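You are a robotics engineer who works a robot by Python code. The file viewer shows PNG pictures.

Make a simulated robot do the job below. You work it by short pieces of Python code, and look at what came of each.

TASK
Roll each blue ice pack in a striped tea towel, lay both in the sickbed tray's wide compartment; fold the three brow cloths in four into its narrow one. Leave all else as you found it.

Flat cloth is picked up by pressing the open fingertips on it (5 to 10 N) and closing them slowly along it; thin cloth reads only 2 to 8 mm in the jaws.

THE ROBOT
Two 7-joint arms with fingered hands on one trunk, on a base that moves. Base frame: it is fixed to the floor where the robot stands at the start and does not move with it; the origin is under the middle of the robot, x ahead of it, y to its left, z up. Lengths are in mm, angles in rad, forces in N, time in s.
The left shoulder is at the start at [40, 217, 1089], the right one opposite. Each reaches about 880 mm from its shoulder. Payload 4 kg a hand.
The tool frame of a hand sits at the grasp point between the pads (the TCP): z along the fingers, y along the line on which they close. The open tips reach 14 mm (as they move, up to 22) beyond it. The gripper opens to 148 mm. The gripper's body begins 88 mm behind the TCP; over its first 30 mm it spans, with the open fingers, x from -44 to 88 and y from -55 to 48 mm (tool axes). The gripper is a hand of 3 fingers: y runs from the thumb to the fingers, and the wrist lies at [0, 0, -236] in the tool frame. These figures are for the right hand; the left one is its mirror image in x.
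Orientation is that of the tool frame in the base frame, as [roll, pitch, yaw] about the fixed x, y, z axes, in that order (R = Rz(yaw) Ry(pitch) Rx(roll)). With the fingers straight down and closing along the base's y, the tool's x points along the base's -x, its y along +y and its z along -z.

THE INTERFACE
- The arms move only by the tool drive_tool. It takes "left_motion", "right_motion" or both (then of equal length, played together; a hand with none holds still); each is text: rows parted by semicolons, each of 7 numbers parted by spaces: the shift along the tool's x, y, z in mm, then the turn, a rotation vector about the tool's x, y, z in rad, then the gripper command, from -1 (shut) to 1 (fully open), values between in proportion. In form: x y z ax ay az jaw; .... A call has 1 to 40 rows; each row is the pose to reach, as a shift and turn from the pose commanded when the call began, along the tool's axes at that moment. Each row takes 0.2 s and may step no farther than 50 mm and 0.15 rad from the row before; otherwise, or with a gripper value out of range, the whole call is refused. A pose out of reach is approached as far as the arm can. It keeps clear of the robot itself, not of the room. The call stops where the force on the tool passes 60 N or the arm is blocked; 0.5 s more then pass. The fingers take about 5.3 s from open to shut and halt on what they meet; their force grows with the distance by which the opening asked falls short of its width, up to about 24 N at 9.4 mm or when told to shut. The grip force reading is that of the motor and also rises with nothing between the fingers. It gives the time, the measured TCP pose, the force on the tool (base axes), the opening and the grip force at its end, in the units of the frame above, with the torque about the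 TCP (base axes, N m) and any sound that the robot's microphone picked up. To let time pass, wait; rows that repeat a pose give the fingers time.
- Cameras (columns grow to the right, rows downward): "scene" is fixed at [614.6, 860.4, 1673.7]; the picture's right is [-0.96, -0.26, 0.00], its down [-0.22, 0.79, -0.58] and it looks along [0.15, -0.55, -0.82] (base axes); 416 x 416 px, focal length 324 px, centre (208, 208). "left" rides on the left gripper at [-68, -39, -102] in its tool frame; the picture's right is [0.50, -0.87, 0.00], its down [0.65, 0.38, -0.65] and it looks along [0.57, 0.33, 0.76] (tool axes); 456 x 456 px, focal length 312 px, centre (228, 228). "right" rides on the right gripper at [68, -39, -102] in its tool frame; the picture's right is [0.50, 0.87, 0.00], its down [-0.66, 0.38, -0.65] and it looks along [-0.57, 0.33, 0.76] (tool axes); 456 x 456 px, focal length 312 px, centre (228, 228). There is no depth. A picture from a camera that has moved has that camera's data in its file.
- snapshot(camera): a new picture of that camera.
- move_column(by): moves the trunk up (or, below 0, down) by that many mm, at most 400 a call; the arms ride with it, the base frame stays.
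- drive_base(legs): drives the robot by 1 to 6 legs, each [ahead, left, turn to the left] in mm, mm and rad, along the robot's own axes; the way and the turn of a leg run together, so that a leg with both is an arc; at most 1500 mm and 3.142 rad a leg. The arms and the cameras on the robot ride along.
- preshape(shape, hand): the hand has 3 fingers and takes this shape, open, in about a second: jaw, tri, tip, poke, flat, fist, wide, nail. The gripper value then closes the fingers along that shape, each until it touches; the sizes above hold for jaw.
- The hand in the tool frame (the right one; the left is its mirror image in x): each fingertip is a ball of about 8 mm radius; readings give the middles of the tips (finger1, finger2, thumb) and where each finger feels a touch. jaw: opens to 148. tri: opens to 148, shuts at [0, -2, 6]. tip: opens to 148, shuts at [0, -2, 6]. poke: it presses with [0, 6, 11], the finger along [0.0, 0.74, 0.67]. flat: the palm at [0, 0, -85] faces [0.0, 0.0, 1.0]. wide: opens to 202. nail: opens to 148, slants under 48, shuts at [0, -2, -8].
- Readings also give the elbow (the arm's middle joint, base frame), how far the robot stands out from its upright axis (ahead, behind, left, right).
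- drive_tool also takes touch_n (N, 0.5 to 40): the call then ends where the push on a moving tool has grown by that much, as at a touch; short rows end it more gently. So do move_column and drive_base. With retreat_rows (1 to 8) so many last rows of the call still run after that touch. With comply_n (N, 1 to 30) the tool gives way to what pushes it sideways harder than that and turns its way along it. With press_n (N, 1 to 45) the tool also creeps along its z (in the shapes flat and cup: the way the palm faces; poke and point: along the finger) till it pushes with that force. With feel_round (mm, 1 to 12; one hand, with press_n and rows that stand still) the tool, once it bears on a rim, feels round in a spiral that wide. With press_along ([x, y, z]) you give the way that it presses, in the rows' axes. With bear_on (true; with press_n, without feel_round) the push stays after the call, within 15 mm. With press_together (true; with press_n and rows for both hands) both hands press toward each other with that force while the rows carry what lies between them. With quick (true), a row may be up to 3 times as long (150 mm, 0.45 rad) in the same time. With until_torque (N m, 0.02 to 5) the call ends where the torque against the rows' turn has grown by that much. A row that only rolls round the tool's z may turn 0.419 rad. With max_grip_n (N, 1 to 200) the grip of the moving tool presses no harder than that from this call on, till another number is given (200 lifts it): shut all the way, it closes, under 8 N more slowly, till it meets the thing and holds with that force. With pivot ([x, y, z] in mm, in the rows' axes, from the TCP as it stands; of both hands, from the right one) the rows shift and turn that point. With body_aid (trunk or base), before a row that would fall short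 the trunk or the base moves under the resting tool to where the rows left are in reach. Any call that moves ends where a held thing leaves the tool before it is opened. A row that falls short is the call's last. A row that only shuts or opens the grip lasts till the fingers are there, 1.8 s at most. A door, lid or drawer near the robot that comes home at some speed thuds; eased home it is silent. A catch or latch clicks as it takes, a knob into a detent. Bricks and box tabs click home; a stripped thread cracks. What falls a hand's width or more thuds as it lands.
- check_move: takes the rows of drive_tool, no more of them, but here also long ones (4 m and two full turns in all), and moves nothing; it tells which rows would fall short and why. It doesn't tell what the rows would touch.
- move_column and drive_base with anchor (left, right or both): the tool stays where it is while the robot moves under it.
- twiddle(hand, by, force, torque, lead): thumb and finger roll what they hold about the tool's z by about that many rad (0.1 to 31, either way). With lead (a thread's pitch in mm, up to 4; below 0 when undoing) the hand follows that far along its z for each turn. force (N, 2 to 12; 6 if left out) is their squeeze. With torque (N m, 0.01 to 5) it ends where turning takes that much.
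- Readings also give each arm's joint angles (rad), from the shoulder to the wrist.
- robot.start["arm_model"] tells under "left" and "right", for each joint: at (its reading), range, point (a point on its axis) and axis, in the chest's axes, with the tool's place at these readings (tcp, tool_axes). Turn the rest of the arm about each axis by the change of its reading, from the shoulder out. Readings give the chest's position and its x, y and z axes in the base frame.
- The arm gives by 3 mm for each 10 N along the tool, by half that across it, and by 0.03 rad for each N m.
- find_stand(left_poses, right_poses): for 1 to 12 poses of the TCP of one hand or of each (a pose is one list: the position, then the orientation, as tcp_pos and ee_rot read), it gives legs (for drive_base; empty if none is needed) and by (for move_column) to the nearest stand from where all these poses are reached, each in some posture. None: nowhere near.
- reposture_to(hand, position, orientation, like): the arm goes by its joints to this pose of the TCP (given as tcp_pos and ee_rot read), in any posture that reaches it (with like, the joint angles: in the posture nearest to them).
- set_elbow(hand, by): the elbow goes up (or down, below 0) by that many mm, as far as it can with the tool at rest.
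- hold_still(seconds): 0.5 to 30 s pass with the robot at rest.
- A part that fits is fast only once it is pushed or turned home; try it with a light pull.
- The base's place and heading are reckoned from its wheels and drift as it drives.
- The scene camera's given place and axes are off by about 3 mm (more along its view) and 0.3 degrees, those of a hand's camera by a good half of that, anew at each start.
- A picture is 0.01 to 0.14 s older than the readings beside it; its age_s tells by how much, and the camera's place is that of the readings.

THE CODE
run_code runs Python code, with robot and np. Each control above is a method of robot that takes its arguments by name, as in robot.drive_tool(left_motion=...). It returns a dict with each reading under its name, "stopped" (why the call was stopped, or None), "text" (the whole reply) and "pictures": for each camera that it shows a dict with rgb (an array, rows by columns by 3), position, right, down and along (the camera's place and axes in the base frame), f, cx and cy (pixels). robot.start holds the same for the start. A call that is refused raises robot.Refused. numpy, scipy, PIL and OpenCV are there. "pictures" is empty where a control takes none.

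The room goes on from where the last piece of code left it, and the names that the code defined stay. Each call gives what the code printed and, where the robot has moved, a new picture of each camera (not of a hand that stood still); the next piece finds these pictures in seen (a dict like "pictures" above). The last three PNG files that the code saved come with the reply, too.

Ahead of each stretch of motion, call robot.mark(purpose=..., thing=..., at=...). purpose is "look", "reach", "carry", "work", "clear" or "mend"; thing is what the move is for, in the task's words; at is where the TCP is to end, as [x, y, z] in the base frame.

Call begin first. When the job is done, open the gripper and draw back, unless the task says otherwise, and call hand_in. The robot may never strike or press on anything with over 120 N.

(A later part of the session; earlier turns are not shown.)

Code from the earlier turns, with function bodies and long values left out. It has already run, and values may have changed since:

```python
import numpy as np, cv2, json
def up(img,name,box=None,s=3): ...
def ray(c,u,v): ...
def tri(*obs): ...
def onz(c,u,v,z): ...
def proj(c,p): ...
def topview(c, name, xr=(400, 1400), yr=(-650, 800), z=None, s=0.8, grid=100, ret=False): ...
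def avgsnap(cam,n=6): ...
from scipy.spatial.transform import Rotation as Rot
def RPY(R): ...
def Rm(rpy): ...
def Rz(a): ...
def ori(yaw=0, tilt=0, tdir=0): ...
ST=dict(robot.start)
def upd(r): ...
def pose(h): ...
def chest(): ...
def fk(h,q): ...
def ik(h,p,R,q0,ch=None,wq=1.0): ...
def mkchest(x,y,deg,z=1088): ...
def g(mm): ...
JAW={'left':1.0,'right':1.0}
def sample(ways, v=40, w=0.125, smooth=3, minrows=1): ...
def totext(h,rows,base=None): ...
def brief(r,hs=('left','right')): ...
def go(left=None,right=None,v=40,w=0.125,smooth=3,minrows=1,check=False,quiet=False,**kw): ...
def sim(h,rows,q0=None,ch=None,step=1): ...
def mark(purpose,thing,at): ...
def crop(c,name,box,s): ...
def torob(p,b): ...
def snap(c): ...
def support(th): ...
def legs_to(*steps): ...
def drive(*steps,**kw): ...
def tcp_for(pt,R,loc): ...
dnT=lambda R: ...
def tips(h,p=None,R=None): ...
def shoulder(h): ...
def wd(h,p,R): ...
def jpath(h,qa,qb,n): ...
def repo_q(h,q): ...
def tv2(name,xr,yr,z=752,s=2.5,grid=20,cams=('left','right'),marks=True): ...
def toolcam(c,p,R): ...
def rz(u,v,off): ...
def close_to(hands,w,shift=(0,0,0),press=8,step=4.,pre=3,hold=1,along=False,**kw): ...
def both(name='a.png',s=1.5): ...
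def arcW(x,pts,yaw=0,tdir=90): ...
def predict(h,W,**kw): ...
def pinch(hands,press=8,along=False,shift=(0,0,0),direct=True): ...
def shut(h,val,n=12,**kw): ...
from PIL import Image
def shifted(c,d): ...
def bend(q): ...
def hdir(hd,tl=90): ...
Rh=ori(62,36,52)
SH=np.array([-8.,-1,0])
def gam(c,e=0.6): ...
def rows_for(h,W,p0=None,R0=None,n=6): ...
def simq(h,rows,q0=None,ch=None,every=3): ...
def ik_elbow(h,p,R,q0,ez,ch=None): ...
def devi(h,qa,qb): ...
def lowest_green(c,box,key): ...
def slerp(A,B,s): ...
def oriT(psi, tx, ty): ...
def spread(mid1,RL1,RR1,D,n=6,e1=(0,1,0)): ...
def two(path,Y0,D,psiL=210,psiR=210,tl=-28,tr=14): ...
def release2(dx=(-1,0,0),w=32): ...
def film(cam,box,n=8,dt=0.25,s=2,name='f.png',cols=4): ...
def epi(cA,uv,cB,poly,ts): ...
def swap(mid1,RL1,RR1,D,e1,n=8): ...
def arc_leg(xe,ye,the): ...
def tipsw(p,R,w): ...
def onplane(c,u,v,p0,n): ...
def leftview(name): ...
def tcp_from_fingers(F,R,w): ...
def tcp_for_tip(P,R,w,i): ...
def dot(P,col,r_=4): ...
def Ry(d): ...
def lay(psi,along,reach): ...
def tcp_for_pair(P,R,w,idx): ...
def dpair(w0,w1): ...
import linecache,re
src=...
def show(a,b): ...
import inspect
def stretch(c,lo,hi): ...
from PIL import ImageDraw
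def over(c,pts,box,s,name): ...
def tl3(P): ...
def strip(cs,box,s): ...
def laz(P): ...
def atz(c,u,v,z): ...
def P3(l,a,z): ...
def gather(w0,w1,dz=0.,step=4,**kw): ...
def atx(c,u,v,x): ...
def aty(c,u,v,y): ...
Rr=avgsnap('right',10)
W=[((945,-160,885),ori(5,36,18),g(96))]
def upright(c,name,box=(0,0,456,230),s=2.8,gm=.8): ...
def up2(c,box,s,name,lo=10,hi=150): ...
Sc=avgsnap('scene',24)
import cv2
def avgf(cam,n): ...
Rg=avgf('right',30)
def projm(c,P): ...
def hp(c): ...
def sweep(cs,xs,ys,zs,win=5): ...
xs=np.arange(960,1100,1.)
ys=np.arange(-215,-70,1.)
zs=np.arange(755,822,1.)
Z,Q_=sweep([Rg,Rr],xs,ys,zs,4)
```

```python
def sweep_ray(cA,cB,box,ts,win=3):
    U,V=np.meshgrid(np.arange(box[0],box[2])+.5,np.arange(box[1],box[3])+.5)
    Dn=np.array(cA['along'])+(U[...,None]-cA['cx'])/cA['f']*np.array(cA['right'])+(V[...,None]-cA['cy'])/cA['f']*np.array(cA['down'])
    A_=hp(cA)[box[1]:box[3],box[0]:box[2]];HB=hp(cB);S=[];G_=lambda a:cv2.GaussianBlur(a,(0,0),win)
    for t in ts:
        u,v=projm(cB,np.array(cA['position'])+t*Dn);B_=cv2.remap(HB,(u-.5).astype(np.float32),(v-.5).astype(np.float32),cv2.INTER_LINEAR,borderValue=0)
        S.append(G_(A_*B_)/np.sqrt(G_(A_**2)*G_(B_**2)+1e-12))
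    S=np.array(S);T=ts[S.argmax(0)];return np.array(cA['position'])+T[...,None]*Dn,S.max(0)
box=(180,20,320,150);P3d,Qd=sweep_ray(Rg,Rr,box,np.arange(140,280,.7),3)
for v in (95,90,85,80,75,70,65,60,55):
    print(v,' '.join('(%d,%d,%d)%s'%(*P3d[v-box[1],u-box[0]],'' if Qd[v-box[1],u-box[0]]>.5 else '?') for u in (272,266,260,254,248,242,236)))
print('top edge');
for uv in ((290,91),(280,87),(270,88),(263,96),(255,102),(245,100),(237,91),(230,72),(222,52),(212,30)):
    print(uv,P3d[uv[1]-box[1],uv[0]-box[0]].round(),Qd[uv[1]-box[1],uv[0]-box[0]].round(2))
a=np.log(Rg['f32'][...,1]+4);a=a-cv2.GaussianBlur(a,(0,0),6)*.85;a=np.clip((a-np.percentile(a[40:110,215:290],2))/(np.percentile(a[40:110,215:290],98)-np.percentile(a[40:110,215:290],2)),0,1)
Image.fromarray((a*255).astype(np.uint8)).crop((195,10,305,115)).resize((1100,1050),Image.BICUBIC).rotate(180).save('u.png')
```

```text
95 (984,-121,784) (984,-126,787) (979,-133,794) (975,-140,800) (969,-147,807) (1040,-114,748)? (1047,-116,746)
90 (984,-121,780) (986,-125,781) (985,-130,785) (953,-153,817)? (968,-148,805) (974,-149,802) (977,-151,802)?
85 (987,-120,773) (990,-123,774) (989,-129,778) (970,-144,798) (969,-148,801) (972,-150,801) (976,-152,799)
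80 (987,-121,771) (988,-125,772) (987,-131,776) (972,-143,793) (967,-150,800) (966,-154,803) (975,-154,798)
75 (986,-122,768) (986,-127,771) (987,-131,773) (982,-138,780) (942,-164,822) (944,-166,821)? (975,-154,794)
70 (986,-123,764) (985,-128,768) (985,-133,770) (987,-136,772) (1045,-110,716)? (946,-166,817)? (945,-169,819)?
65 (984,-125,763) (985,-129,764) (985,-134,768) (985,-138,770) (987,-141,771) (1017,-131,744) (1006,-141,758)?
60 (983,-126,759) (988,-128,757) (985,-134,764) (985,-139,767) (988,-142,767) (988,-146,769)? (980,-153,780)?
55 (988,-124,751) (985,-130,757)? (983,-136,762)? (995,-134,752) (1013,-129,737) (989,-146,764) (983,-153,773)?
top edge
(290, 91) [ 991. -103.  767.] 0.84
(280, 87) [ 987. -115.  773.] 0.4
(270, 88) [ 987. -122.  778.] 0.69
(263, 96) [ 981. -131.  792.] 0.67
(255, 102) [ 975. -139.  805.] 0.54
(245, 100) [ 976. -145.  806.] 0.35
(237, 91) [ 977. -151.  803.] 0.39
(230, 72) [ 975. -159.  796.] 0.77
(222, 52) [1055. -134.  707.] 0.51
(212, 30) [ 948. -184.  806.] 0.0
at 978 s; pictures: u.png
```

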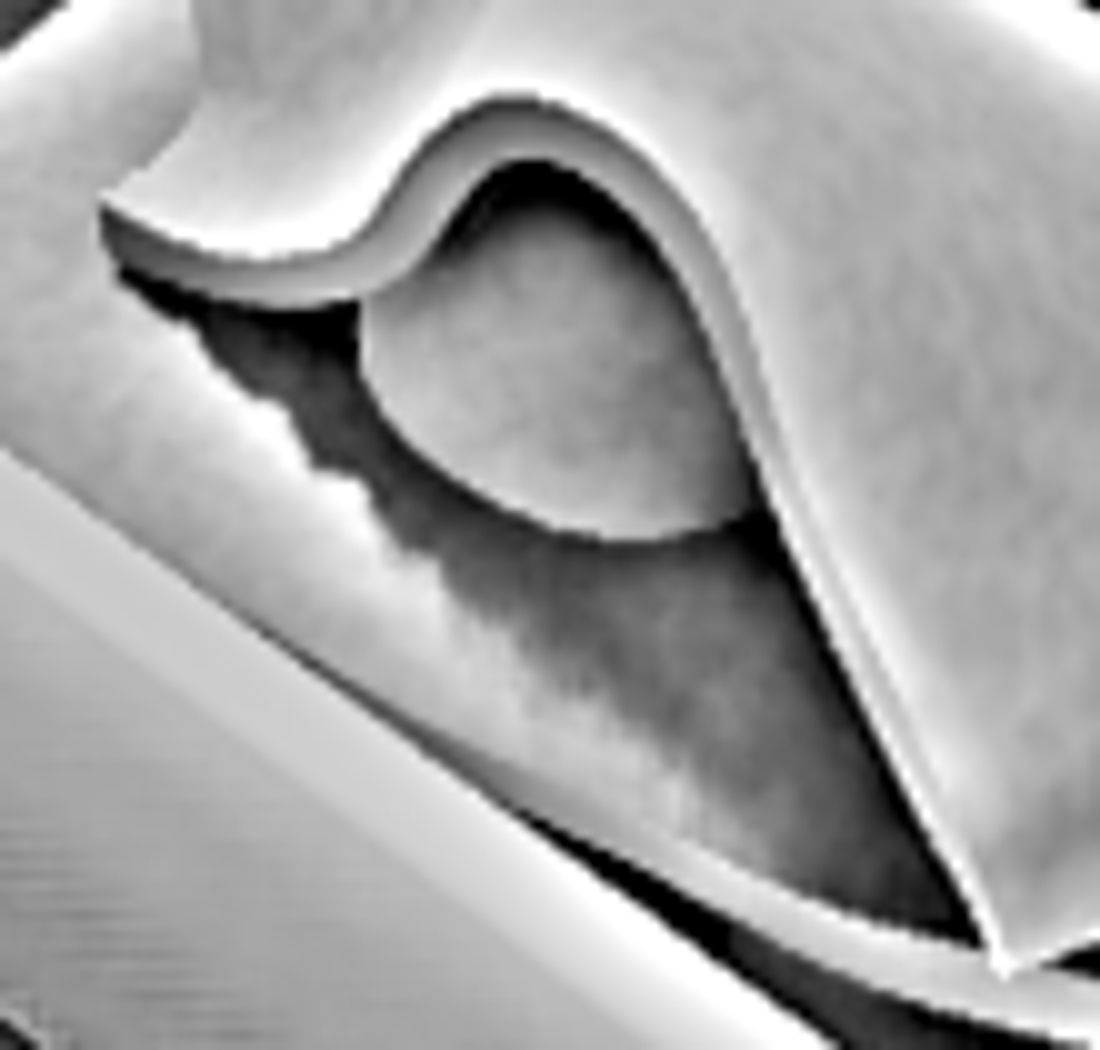

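```python
def toolray(u,v):
    o=np.array([68,-39,-102.]);d=np.array([-.57,.33,.76])+(u-228)/312*np.array([.5,.87,0])+(v-228)/312*np.array([-.66,.38,-.65]);return o,d
for w_,dj,mj in ((21.3,(164,180.5),(68,206)),(35.4,(143,171),(42,194)),(46.9,(131,167),(28,189)),(77.7,(93,152),(3,189)),(94.6,(71,143),(-8,186))):
    out=[]
    for uv in (dj,mj):
        o,d=toolray(*uv);P=o+d*(9.5-o[0])/d[0];out.append((-P[1],P[2]))
    r_=w_/2+8.6;print(w_,np.round(out,1).tolist(),'distal len',round(np.hypot(out[0][0]-r_,6-out[0][1]),1),'slope',round(np.degrees(np.arctan2(6-out[0][1],out[0][0]-r_))),'middle slope',round(np.degrees(np.arctan2(out[0][1]-out[1][1],out[1][0]-out[0][0]))))
print('rim',[onz(Rg,*uv,785).round(1) for uv in ((209,0),(216,0),(290,60),(300,58),(360,110))])
print('     '+' '.join('%4d'%y for y in ys[-12::-6][:20]))
for x in range(1060,984,-5): i=int(x-960);print('%4d '%xs[i]+' '.join('%4d'%z if q>.45 else '   .' for z,q in list(zip(Z[i,-12::-6],Q_[i,-12::-6]))[:20]))
```

```text
21.3 [[29.4, -14.2], [49.7, -41.6]] distal len 22.6 slope 63 middle slope 53
35.4 [[36.6, -14.2], [55.9, -41.0]] distal len 22.7 slope 63 middle slope 54
46.9 [[40.4, -15.0], [58.9, -41.1]] distal len 22.6 slope 68 middle slope 55
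77.7 [[52.0, -16.1], [62.8, -44.0]] distal len 22.6 slope 78 middle slope 69
94.6 [[58.3, -16.6], [64.8, -44.3]] distal len 22.7 slope 84 middle slope 77
rim [array([ 954. , -186.7,  785. ]), array([ 951.8, -184.1,  785. ]), array([ 954.6, -133.9,  785. ]), array([ 949.9, -130.9,  785. ]), array([954.2, -72.4, 785. ])]
      -82  -88  -94 -100 -106 -112 -118 -124 -130 -136 -142 -148 -154 -160 -166 -172 -178 -184 -190 -196
1060  779  800  803  808  803  805  805  805  810  810  809  807  806  806  806  808  810  812  786  786
1055  781  782  803  803  803  805  805  805  807  810  809  808  807  807  807  807  809  785  785  786
1050  784  784  803  804  804  804  805  806  807  810  809  808  786  785  785  785  784  784  782  783
1045  786  785  783  806  806  805  805  806  795  807  790  790  788  787  787  786  785  782  783  784
1040  788  784  784  787  809  795  797  797  798  801  792  791  790  789  788  787  786  784  785  786
1035  788  786  786  788  792  795  797  798  799  803  794  793  792  791  790  788  787  787  788  788
1030  788  788  788  790  792  795  797  798  798  796  796  794  793  791  791  789  789  789  790  790
1025  785  789  790  792  794  795  796  798  798  798  796  795  794  793  792  792  792  808  808  791
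1020  786  789  792  793  795  796  797  798  799  799  798  797  796  795  795  795  812  809  809  793
1015  788  789  792  793  794  798  799  800  801  801  800  799  798  798  798  798  815  797  796  795
1010  767  791  793  794  795  789  788  791  803  803  803  802  801  801  800  799  798  797  797  794
1005  766  771  796  798  797  791  791  793  803  804  804  804  803  802  801  800  798  797  796  794
1000  767  771  767  768  771  778  793  795  799  805  805  805  805  803  802  801  797  796  793    .
 995  761  766  767  768  772  776  787  796  801  805  806  806  806  804  802  799  796  793  793    .
 990  760  765  767  769  760  760  763  770  768  806  807  807  806  804  801  798  793  792    .    .
 985  761  764  765  762  763  763  763  765  770  805  807  807  806  803  799  795  793    .    .    .
at 978 s; pictures: none, as the robot has not moved
```

```python
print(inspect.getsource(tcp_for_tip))
Rm=ori(30,28,0);wm=34
def TP(P,w=wm,R=Rm): return tcp_for_tip(np.array(P,float),R,w,0)
W=[(TP((935,-141,830),50),ori(24,29,4),g(50)),(TP((955,-141,802)),Rm,g(wm))]
predict('right',W+[(TP((983,-141,783)),Rm,g(wm))]);print(tipsw(W[-1][0],Rm,wm),tipsw(TP((983,-141,783)),Rm,wm))
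mark('mend','green brow cloth',TP((983,-141,783)))
r=go(right=W,v=[9,9],w=0.07,smooth=2);print(tips('right'),ST['right_fingertips'])
Rh=avgsnap('right',4);crop(gam(Rh,.75),'r.png',(100,40,400,290),4)
Sc=avgsnap('scene',6);crop(Sc,'s.png',(150,90,215,145),15)
```

```text
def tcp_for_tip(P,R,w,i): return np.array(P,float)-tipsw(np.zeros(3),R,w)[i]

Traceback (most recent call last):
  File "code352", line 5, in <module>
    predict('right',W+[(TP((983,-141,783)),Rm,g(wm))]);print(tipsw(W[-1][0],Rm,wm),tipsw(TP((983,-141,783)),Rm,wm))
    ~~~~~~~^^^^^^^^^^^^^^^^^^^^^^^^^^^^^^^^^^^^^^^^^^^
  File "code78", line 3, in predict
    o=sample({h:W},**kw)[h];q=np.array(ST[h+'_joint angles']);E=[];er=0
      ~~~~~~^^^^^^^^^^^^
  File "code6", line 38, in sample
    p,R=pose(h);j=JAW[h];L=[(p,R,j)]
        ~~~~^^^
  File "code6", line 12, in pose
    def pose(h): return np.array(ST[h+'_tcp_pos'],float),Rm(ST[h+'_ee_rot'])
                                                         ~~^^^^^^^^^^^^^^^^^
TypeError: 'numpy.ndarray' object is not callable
at 978 s; pictures: none, as the robot has not moved
```

```python
src=[l for l in linecache.cache['code6'][2] if 'Rm' in l and ('def Rm' in l or l.startswith('Rm'))];print(src);exec(src[0])
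print(np.round(pose('right')[1]-ori(5,36,18),2))
Rk=ori(30,28,0);wm=34
def TP(P,w=wm,R=Rk): return tcp_for_tip(np.array(P,float),R,w,0)
W=[(TP((935,-141,830),50),ori(24,29,4),g(50)),(TP((955,-141,802)),Rk,g(wm))]
predict('right',W+[(TP((983,-141,783)),Rk,g(wm))]);print(tipsw(W[-1][0],Rk,wm),tipsw(TP((983,-141,783)),Rk,wm))
mark('mend','green brow cloth',TP((983,-141,783)))
r=go(right=W,v=[9,9],w=0.07,smooth=2);print(tips('right'),ST['right_fingertips'])
Rh=avgsnap('right',4);crop(gam(Rh,.75),'r.png',(100,40,400,290),4)
Sc=avgsnap('scene',6);crop(Sc,'s.png',(150,90,215,145),15)
```

```text
[]
Traceback (most recent call last):
  File "code353", line 1, in <module>
    src=[l for l in linecache.cache['code6'][2] if 'Rm' in l and ('def Rm' in l or l.startswith('Rm'))];print(src);exec(src[0])
                                                                                                                        ~~~^^^
IndexError: list index out of range
at 978 s; pictures: none, as the robot has not moved
```

```python
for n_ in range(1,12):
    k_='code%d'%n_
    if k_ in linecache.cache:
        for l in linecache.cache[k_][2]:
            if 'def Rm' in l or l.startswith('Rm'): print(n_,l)
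def Rm(e): return Rot.from_euler('xyz',e).as_matrix()
print(np.round(pose('right')[1]-ori(5,36,18),3),pose('right')[0])
```

```text
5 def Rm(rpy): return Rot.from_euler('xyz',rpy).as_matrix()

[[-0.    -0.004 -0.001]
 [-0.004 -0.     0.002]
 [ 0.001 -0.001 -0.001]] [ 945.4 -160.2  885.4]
at 978 s; pictures: none, as the robot has not moved
```

```python
Rk=ori(30,28,0);wm=34
def TP(P,w=wm,R=Rk): return tcp_for_tip(np.array(P,float),R,w,0)
W=[(TP((935,-141,830),50),ori(24,29,4),g(50)),(TP((955,-141,802)),Rk,g(wm))]
predict('right',W+[(TP((983,-141,783)),Rk,g(wm))]);print(tipsw(W[-1][0],Rk,wm),tipsw(TP((983,-141,783)),Rk,wm))
mark('mend','green brow cloth',TP((983,-141,783)))
r=go(right=W,v=[9,9],w=0.07,smooth=2);print(tips('right'),ST['right_fingertips'])
Rh=avgsnap('right',4);crop(gam(Rh,.75),'r.png',(100,40,400,290),4)
Sc=avgsnap('scene',6);crop(Sc,'s.png',(150,90,215,145),15)
```

```text
right elbow end [ 755. -380. 1054.] min z [ 714. -459. 1050.] min y [ 714. -459. 1050.] max y -380.0 err 0.0 q [1.57, 1.53, -1.74, 1.59, -2.47, 1.46, 1.91]
[[ 955.  -141.   802. ]
 [ 988.2 -119.3  819.6]
 [ 988.2 -162.7  819.6]] [[ 983.  -141.   783. ]
 [1016.2 -119.3  800.6]
 [1016.2 -162.7  800.6]]
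t 980.4 stopped: None
  right [974.7, -140.7, 818.9] [-2.88, 0.421, -2.569] F [-0.2, -0.9, -0.5] w 33.9 gf 0.1 elb [746.0, -395.0, 1057.0]
   > right joints allow a turn about the tool's z of: [1.047, -4.887]
   > stops so far: 2
[[ 956.4 -140.3  802.6]
 [ 988.5 -120.2  819.3]
 [ 988.4 -162.4  819.9]] [[20.5, 12.1, 5.7], [-20.9, 11.7, 6.1], [-0.2, -25.0, 5.7]]
at 980 s; pictures: scene, right, r.png, s.png
```

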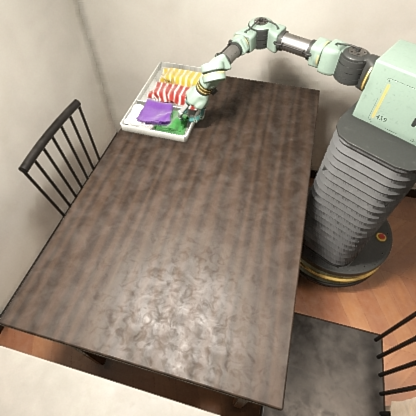

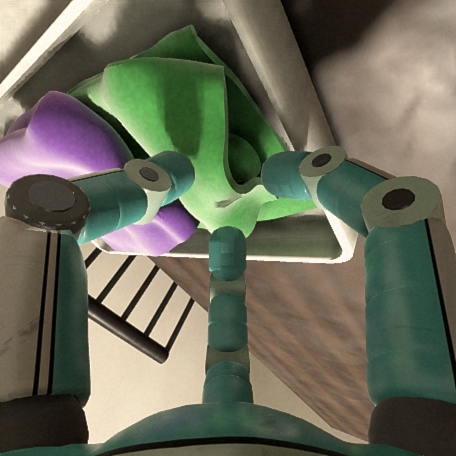

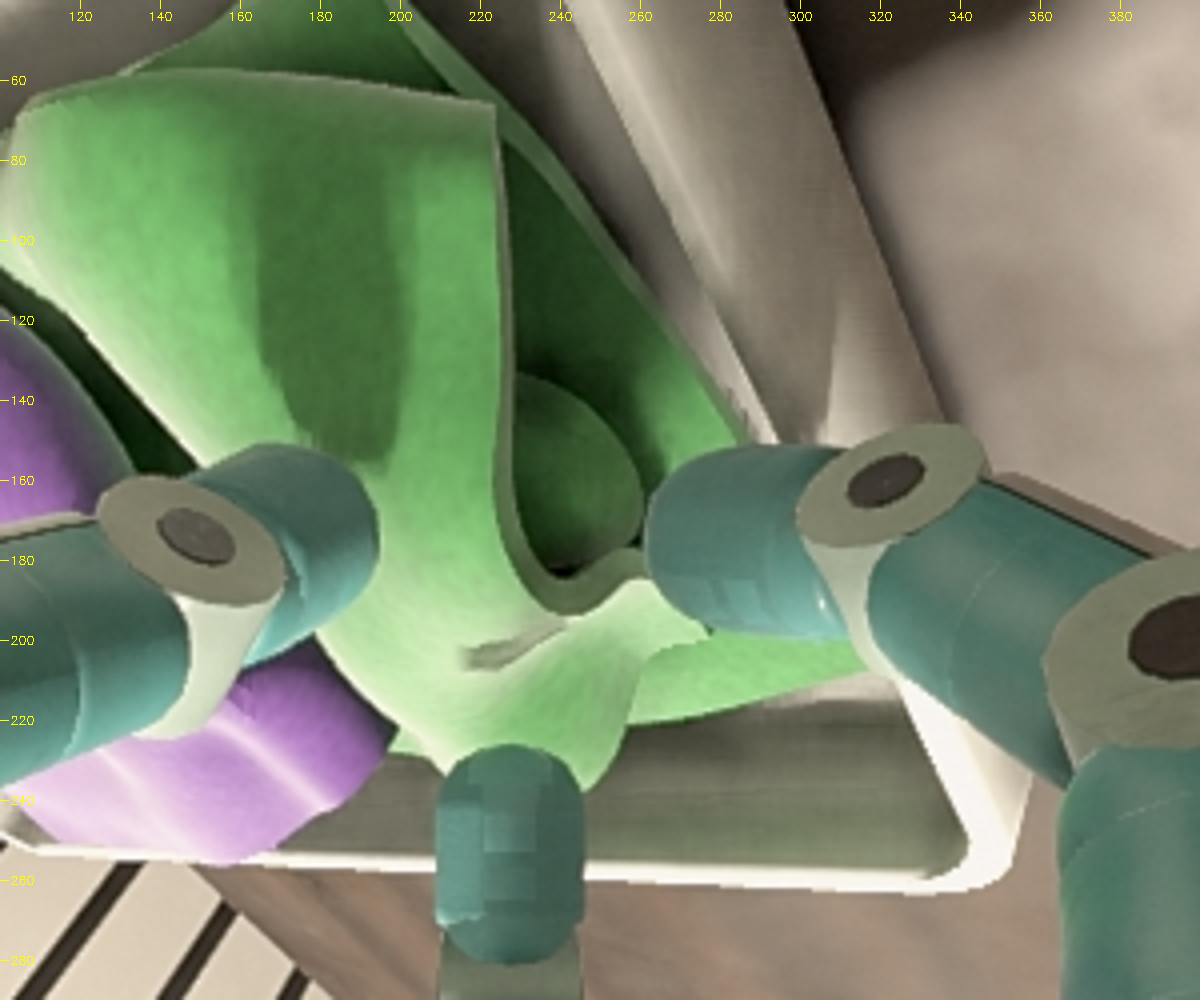

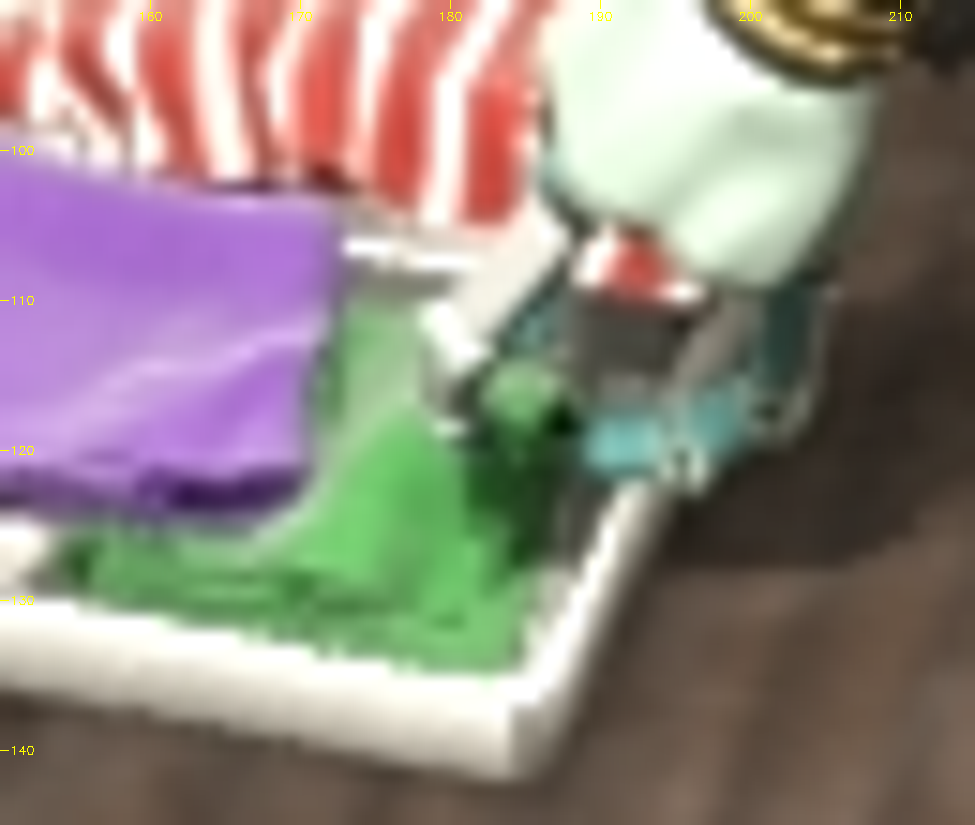

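```python
print(tri((Rg,253,102),(Rh,240,189)),tri((Rg,205,18),(Rh,223,66)),tri((Rg,294,93),(Rh,278,198)))
W=[(TP(P),Rk,g(wm)) for P in ((962,-144,795.5),(970,-144,789),(981,-142,783))]
mark('mend','green brow cloth',W[-1][0])
r=go(right=W,v=5,smooth=1);print(tips('right'),ST['right_fingertips'])
Ri=avgsnap('right',4);crop(gam(Ri,.7),'r.png',(100,60,400,300),4)
```

```text
(array([ 973.6, -141.7,  806.3]), [0.1, 0.1]) (array([ 975.2, -180.6,  772.5]), [0.2, 0.2]) (array([ 988. , -101.4,  769.1]), [0.0, 0.0])
t 982.4 stopped: None
  right [1000.3, -141.7, 801.3] [-2.883, 0.415, -2.562] F [1.0, -0.6, 4.3] w 33.0 gf 0.0 elb [751.0, -383.0, 1055.0]
   > right_touch: [[40.0, 23.1, -6.3], -, -]
   > right joints allow a turn about the tool's z of: [1.047, -4.887]
   > stops so far: 2
[[ 983.2 -140.9  786.6]
 [1014.  -121.1  801.6]
 [1014.2 -163.2  802.2]] [[18.6, 11.7, 5.0], [-20.9, 11.7, 6.1], [-0.2, -25.0, 5.7]]
at 982 s; pictures: scene, right, r.png
```

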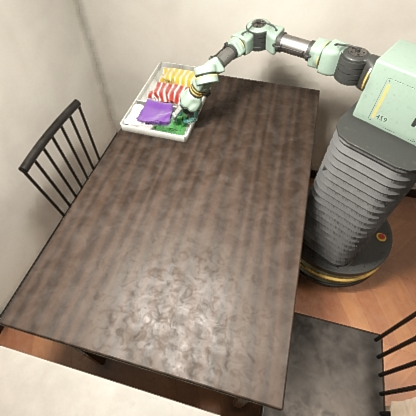

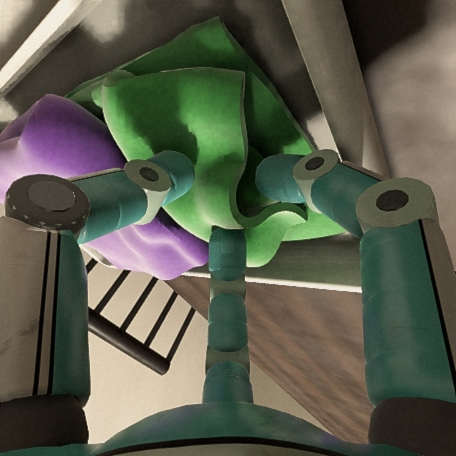

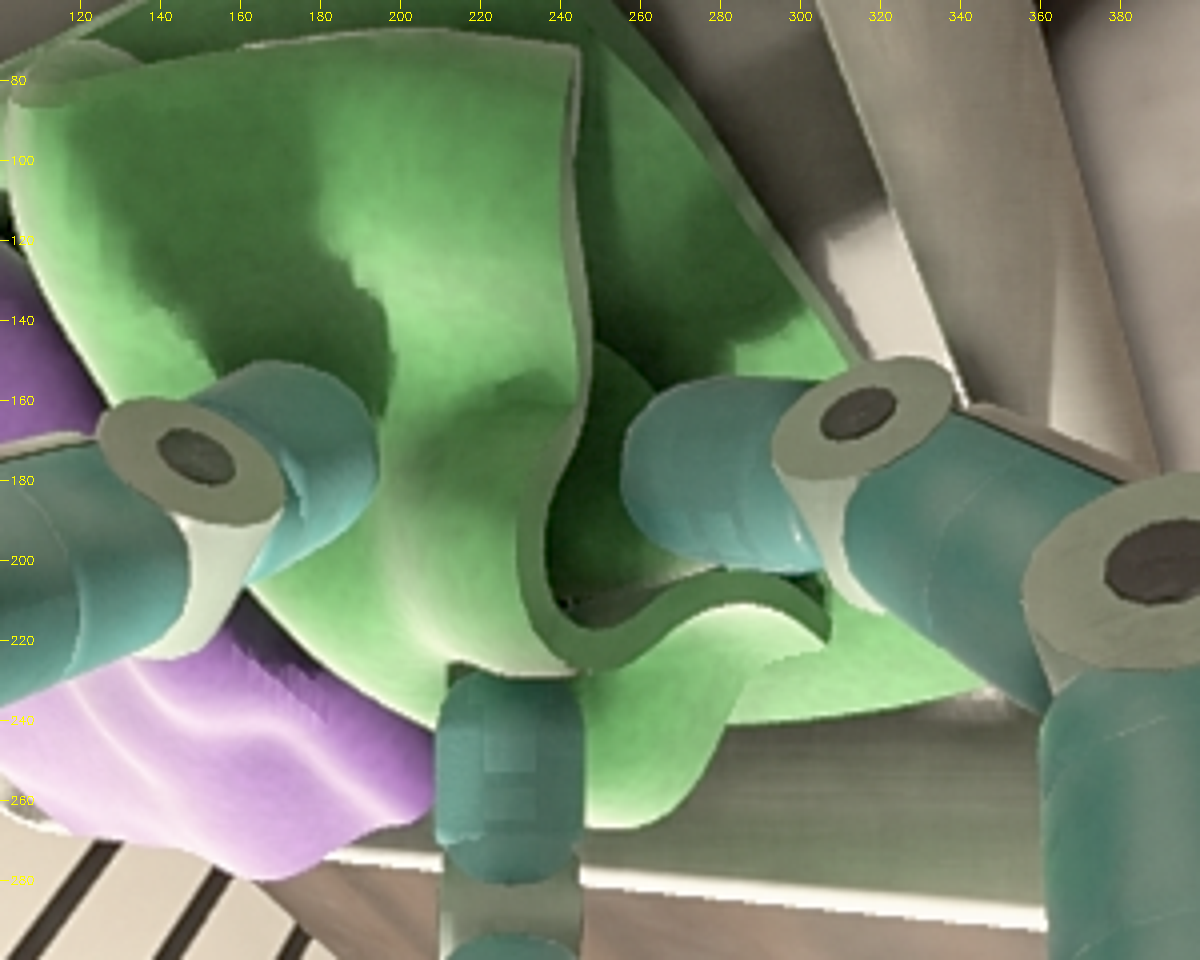

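```python
p,R=pose('right')
rows=[(p+np.array(d_),R,g(w_)) for d_,w_ in (((1,0,1),30),((2,0,.5),24),((3,0,-.5),17),((3,0,-1.5),10),((3,0,-2),3),((3,0,-2),0),((3,0,-2),0),((3,0,-2),0))]
mark('mend','green brow cloth',rows[-1][0])
r=upd(robot.drive_tool(right_motion=totext('right',rows),max_grip_n=12));JAW['right']=-1;brief(r,['right'])
T=np.array(ST['right_fingertips']);print(tips('right'),T,[round(float(np.linalg.norm(T[i]-T[j])),1) for i,j in ((0,1),(0,2),(1,2))])
Rj=avgsnap('right',4);crop(gam(Rj,.7),'r.png',(100,60,400,300),4)
Sc=avgsnap('scene',6);crop(Sc,'s.png',(140,90,205,145),15)
```

```text
t 984.5 stopped: None
  right [1003.1, -142.6, 797.7] [-2.88, 0.419, -2.56] F [-0.4, -1.1, -0.5] w 18.3 gf 5.6 elb [751.0, -382.0, 1055.0]
   > right joints allow a turn about the tool's z of: [1.047, -4.887]
   > stops so far: 2
[[ 995.4 -142.7  790.4]
 [1009.8 -132.2  796.2]
 [1011.2 -154.   796.7]] [[  8.9   5.1   2.8]
 [ -9.7   6.4   4.5]
 [ -0.1 -13.2   4.7]] [18.7, 20.5, 21.8]
at 985 s; pictures: scene, right, r.png, s.png
```

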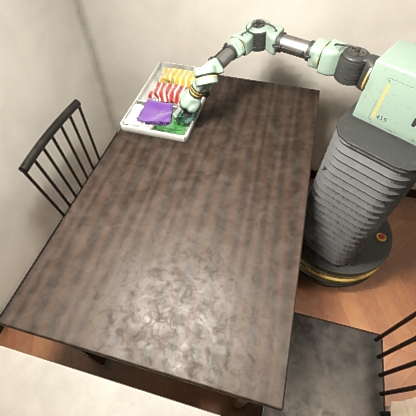

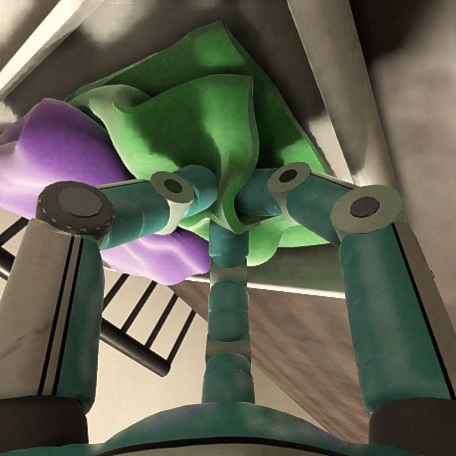

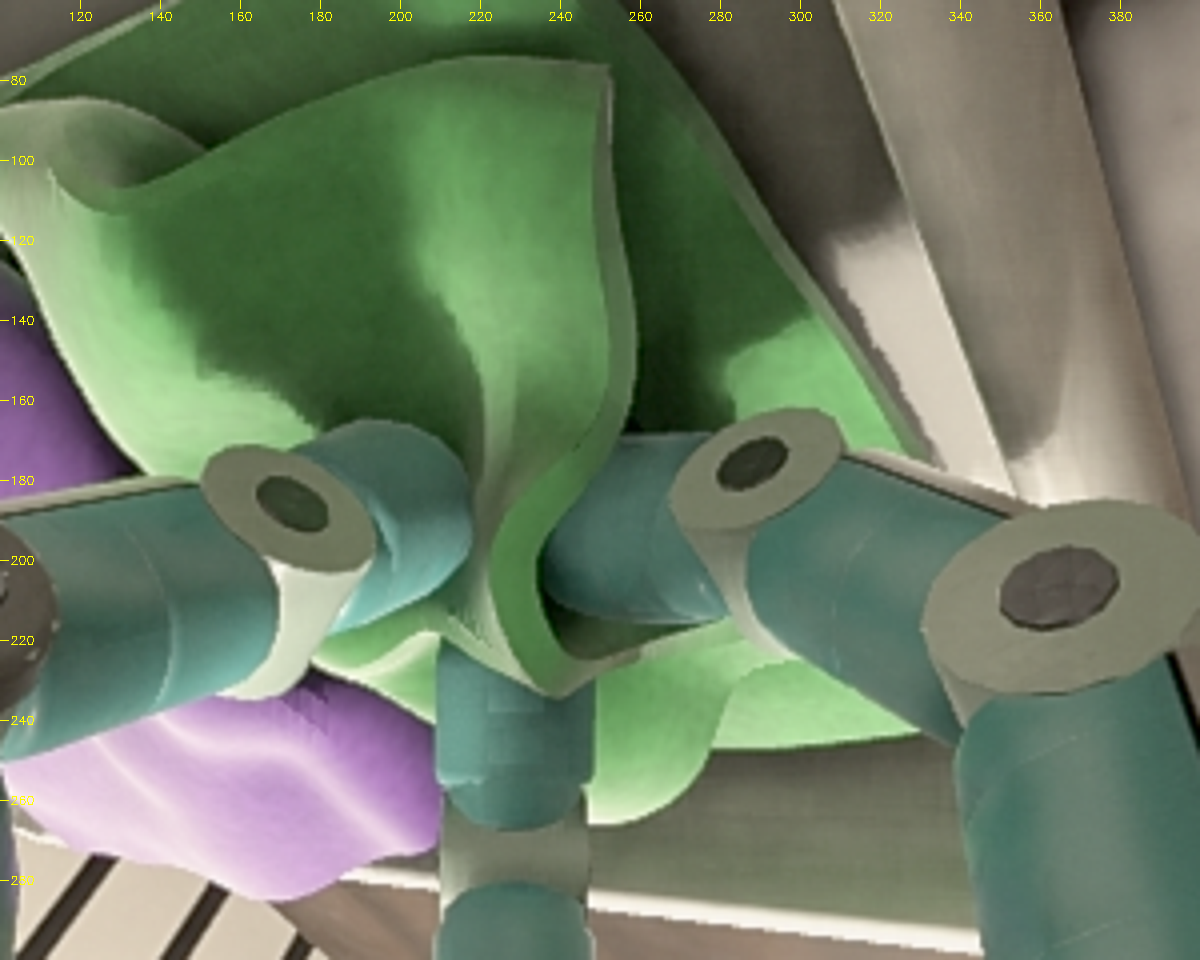

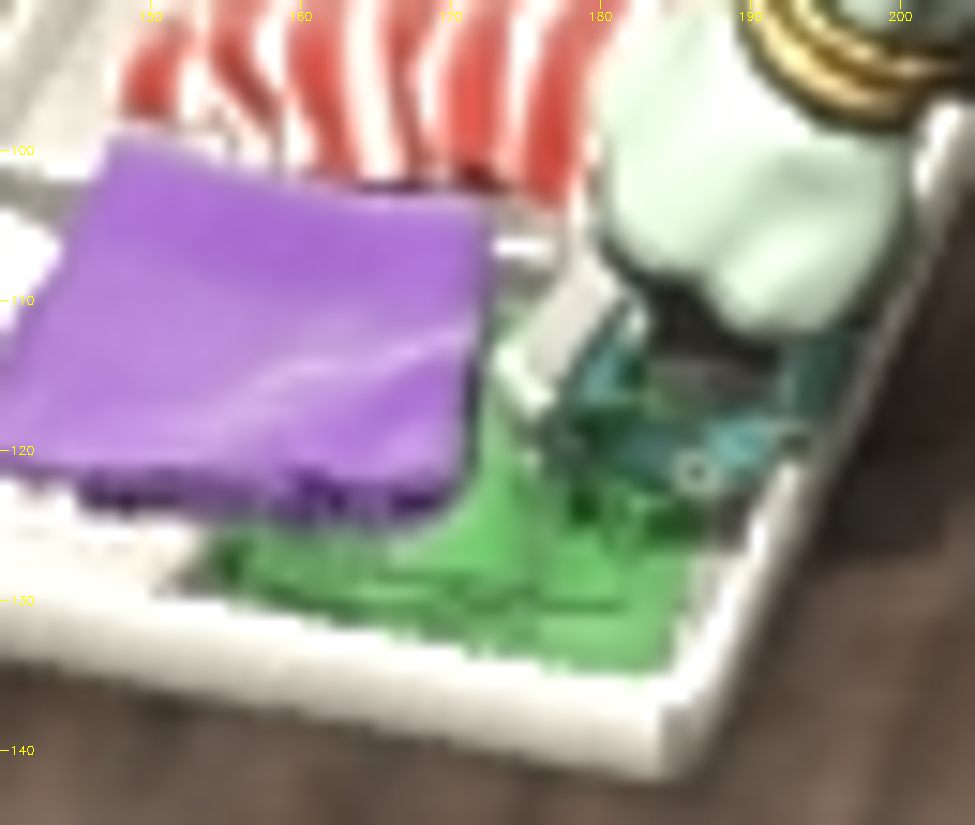

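```python
p,R=pose('right')
mark('mend','green brow cloth',(1017,-140,836))
r=go(right=[(p+[0,0,1],R,-1),((1008,-141,816),R,-1),((1017,-140,836),R,-1)],v=[0.6,7,7],smooth=2)
T=np.array(ST['right_fingertips']);print(tips('right'),T,[round(float(np.linalg.norm(T[i]-T[j])),1) for i,j in ((0,1),(0,2),(1,2))])
Rj=avgsnap('right',6);crop(gam(Rj,.6),'r.png',(80,30,380,280),4)
Sc=avgsnap('scene',10);crop(gam(Sc,.85),'s.png',(135,88,200,143),15)
```

```text
t 986.7 stopped: None
  right [1017.2, -139.6, 835.5] [-2.88, 0.419, -2.56] F [-0.6, -1.1, -1.4] w 16.5 gf 5.6 elb [753.0, -377.0, 1059.0]
   > right joints allow a turn about the tool's z of: [1.222, -4.712]
   > stops so far: 2
[[1009.6 -139.4  827.7]
 [1025.  -129.1  834.7]
 [1025.2 -151.2  834.7]] [[  8.9   5.4   3.3]
 [-10.9   5.8   4.4]
 [  0.  -13.4   4.5]] [19.8, 20.8, 22.1]
at 987 s; pictures: scene, right, r.png, s.png
```

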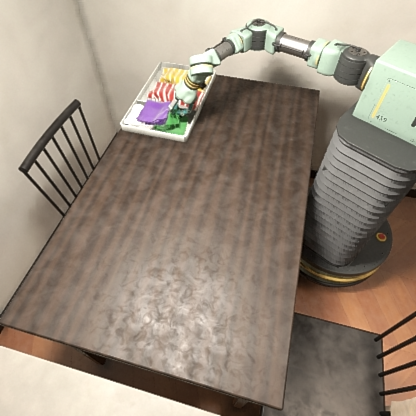

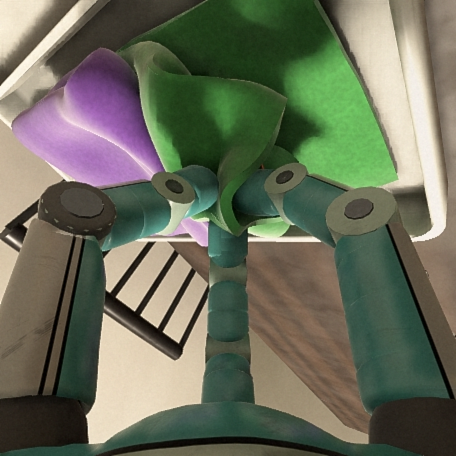

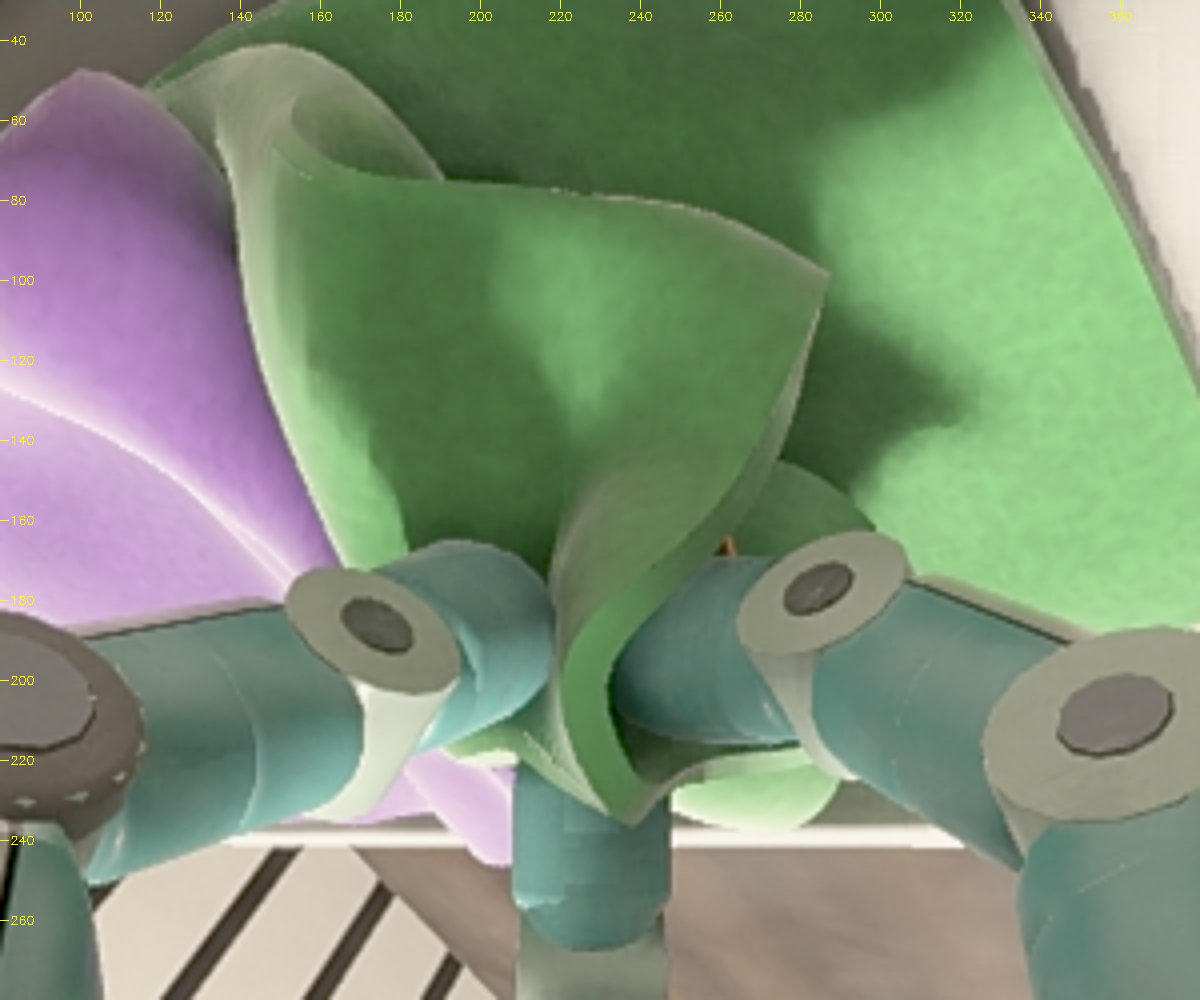

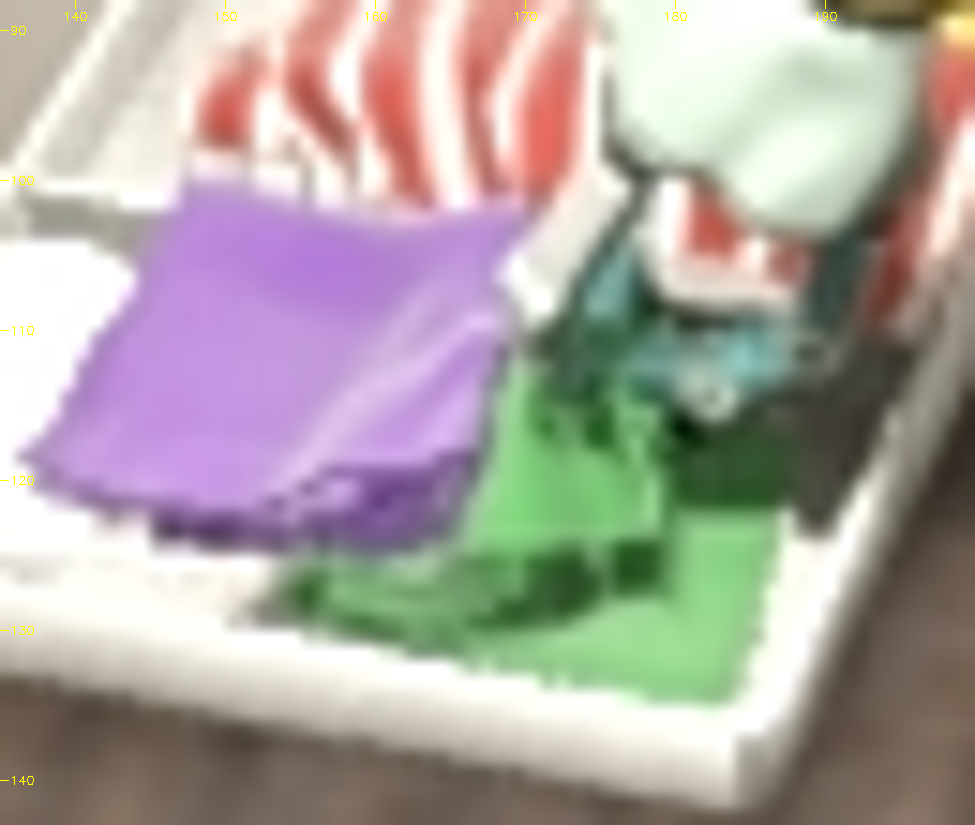

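```python
Rj=avgf('right',20);crop(stretch(Rj,5,130),'r.png',(215,115,345,255),8)
Sc=avgf('scene',24);Ss=shifted(Sc,SH);crop(stretch(Sc,10,200),'s.png',(150,105,195,140),22)
for uv in ((275,145),(290,153),(298,162)): print(uv,[onz(Rj,*uv,z).round() for z in (765,785,800,815)])
print(tri((Rj,287,98),(Ss,181,109)))
for uv in ((178.5,123.5),(175.5,127),(166,124.5),(170,129.5),(179,128.5)): print(uv,[aty(Ss,*uv,y).round() for y in (-90,-105,-120)])
```

```text
(275, 145) [array([1029., -123.,  765.]), array([1015., -135.,  785.]), array([1005., -144.,  800.]), array([ 995., -153.,  815.])]
(290, 153) [array([1022., -116.,  765.]), array([1010., -129.,  785.]), array([1000., -138.,  800.]), array([ 991., -148.,  815.])]
(298, 162) [array([1020., -108.,  765.]), array([1008., -122.,  785.]), array([ 999., -133.,  800.]), array([ 990., -143.,  815.])]
(array([ 994.2, -167.8,  816.4]), [10.3, 10.3])
(178.5, 123.5) [array([989., -90., 813.]), array([ 995., -105.,  799.]), array([1001., -120.,  786.])]
(175.5, 127) [array([1003.,  -90.,  792.]), array([1010., -105.,  778.]), array([1016., -120.,  764.])]
(166, 124.5) [array([1043.,  -90.,  795.]), array([1050., -105.,  782.]), array([1057., -120.,  768.])]
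(170, 129.5) [array([1029.,  -90.,  773.]), array([1035., -105.,  758.]), array([1042., -120.,  744.])]
(179, 128.5) [array([989., -90., 787.]), array([ 995., -105.,  773.]), array([1001., -120.,  759.])]
at 987 s; pictures: r.png, s.png
```

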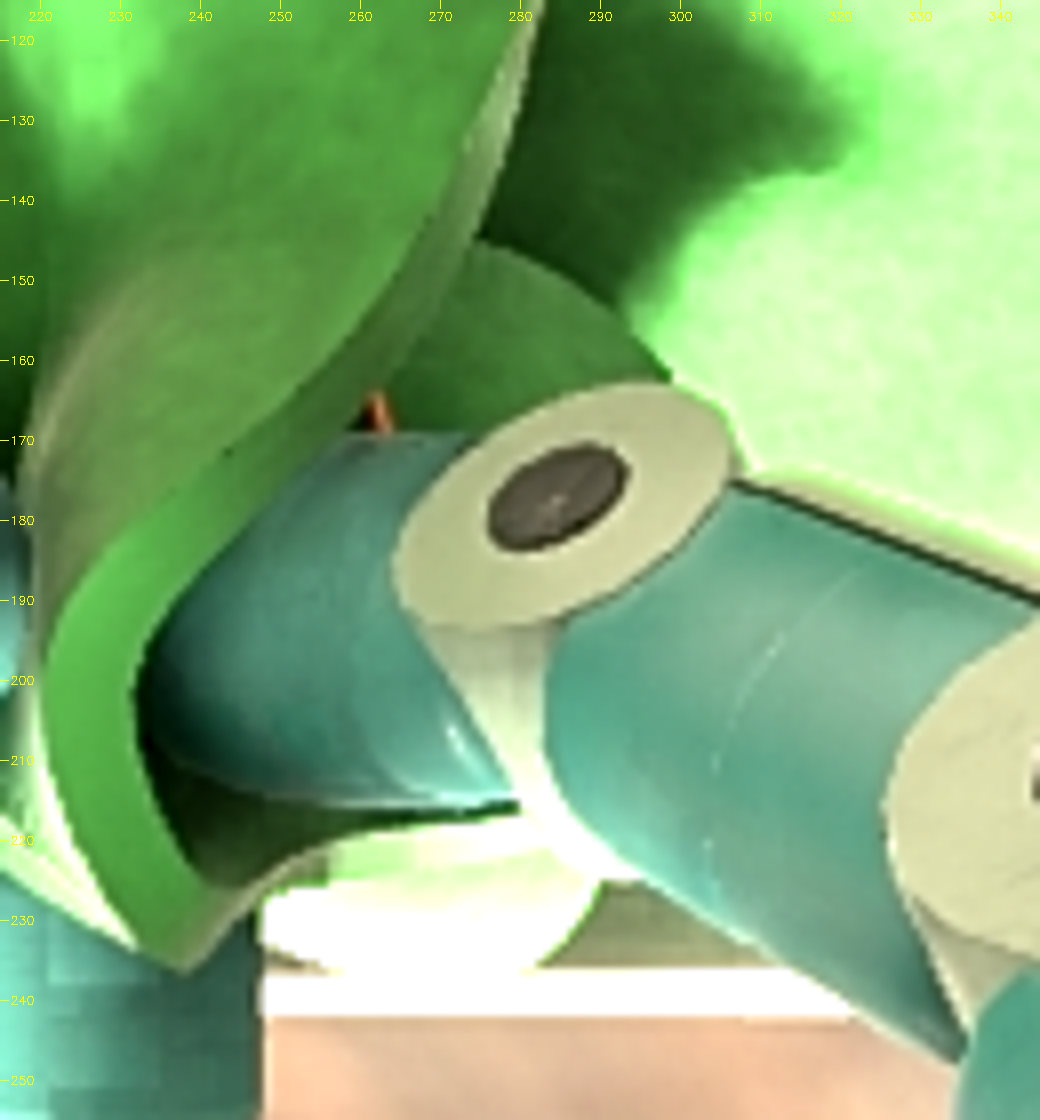

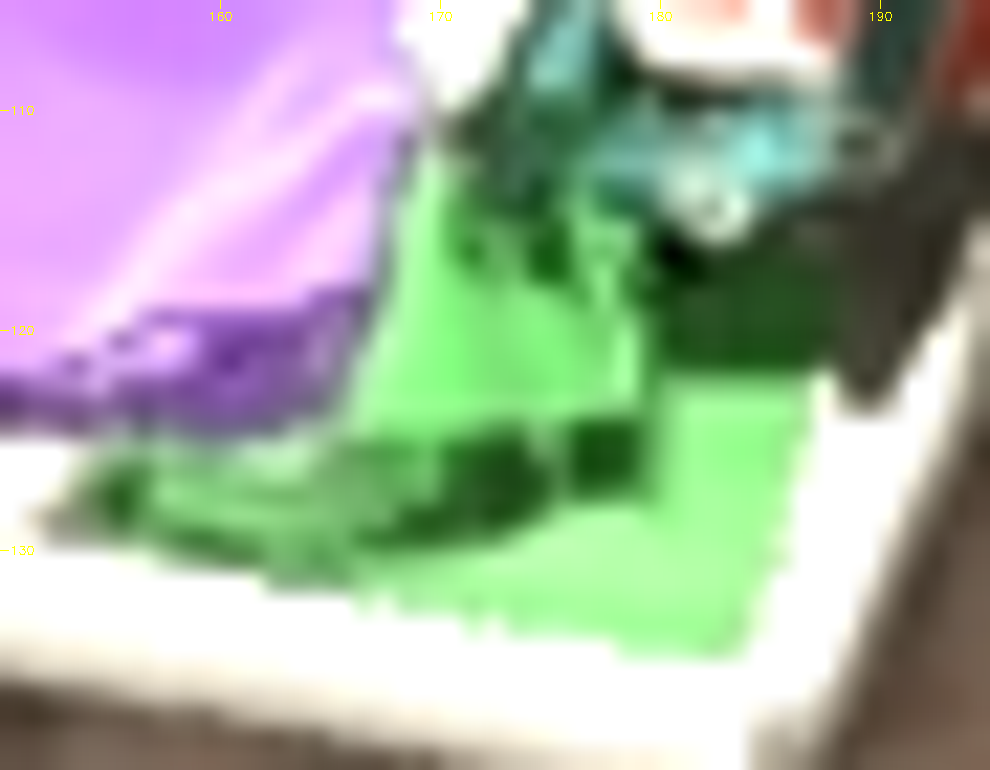

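```python
Rk2=oriT(32,-3,28)
W=[((1020,-137,844),Rk2,-1)];predict('right',W)
mark('mend','green brow cloth',W[0][0])
r=go(right=W,v=8,w=0.08,smooth=2)
T=np.array(ST['right_fingertips']);print(tips('right'),T,[round(float(np.linalg.norm(T[i]-T[j])),1) for i,j in ((0,1),(0,2),(1,2))])
Rj2=avgf('right',12);crop(gam(Rj2,.6),'r.png',(80,10,400,280),3.8)
Sc=avgf('scene',20);Ss=shifted(Sc,SH);crop(stretch(Sc,10,220),'s.png',(140,95,195,140),18)
```

```text
right elbow end [ 768. -338. 1057.] min z [ 768. -338. 1057.] min y [ 755. -381. 1059.] max y -338.0 err 0.0 q [1.54, 1.41, -1.57, 0.76, -1.6, 1.68, 0.9]
t 989.3 stopped: None
  right [1019.9, -137.4, 844.6] [2.697, 0.208, -2.629] F [-0.2, -0.8, 0.1] w 15.4 gf 4.6 elb [764.0, -339.0, 1062.0]
   > right joints allow a turn about the tool's z of: [2.094, -3.84]
   > stops so far: 2
[[1009.7 -135.9  841.1]
 [1024.4 -125.8  846.2]
 [1026.6 -144.1  836.5]] [[  8.7   5.    4.3]
 [ -9.7   6.9   3.8]
 [ -0.8 -11.9   3.7]] [18.5, 19.4, 20.8]
at 989 s; pictures: scene, right, r.png, s.png
```

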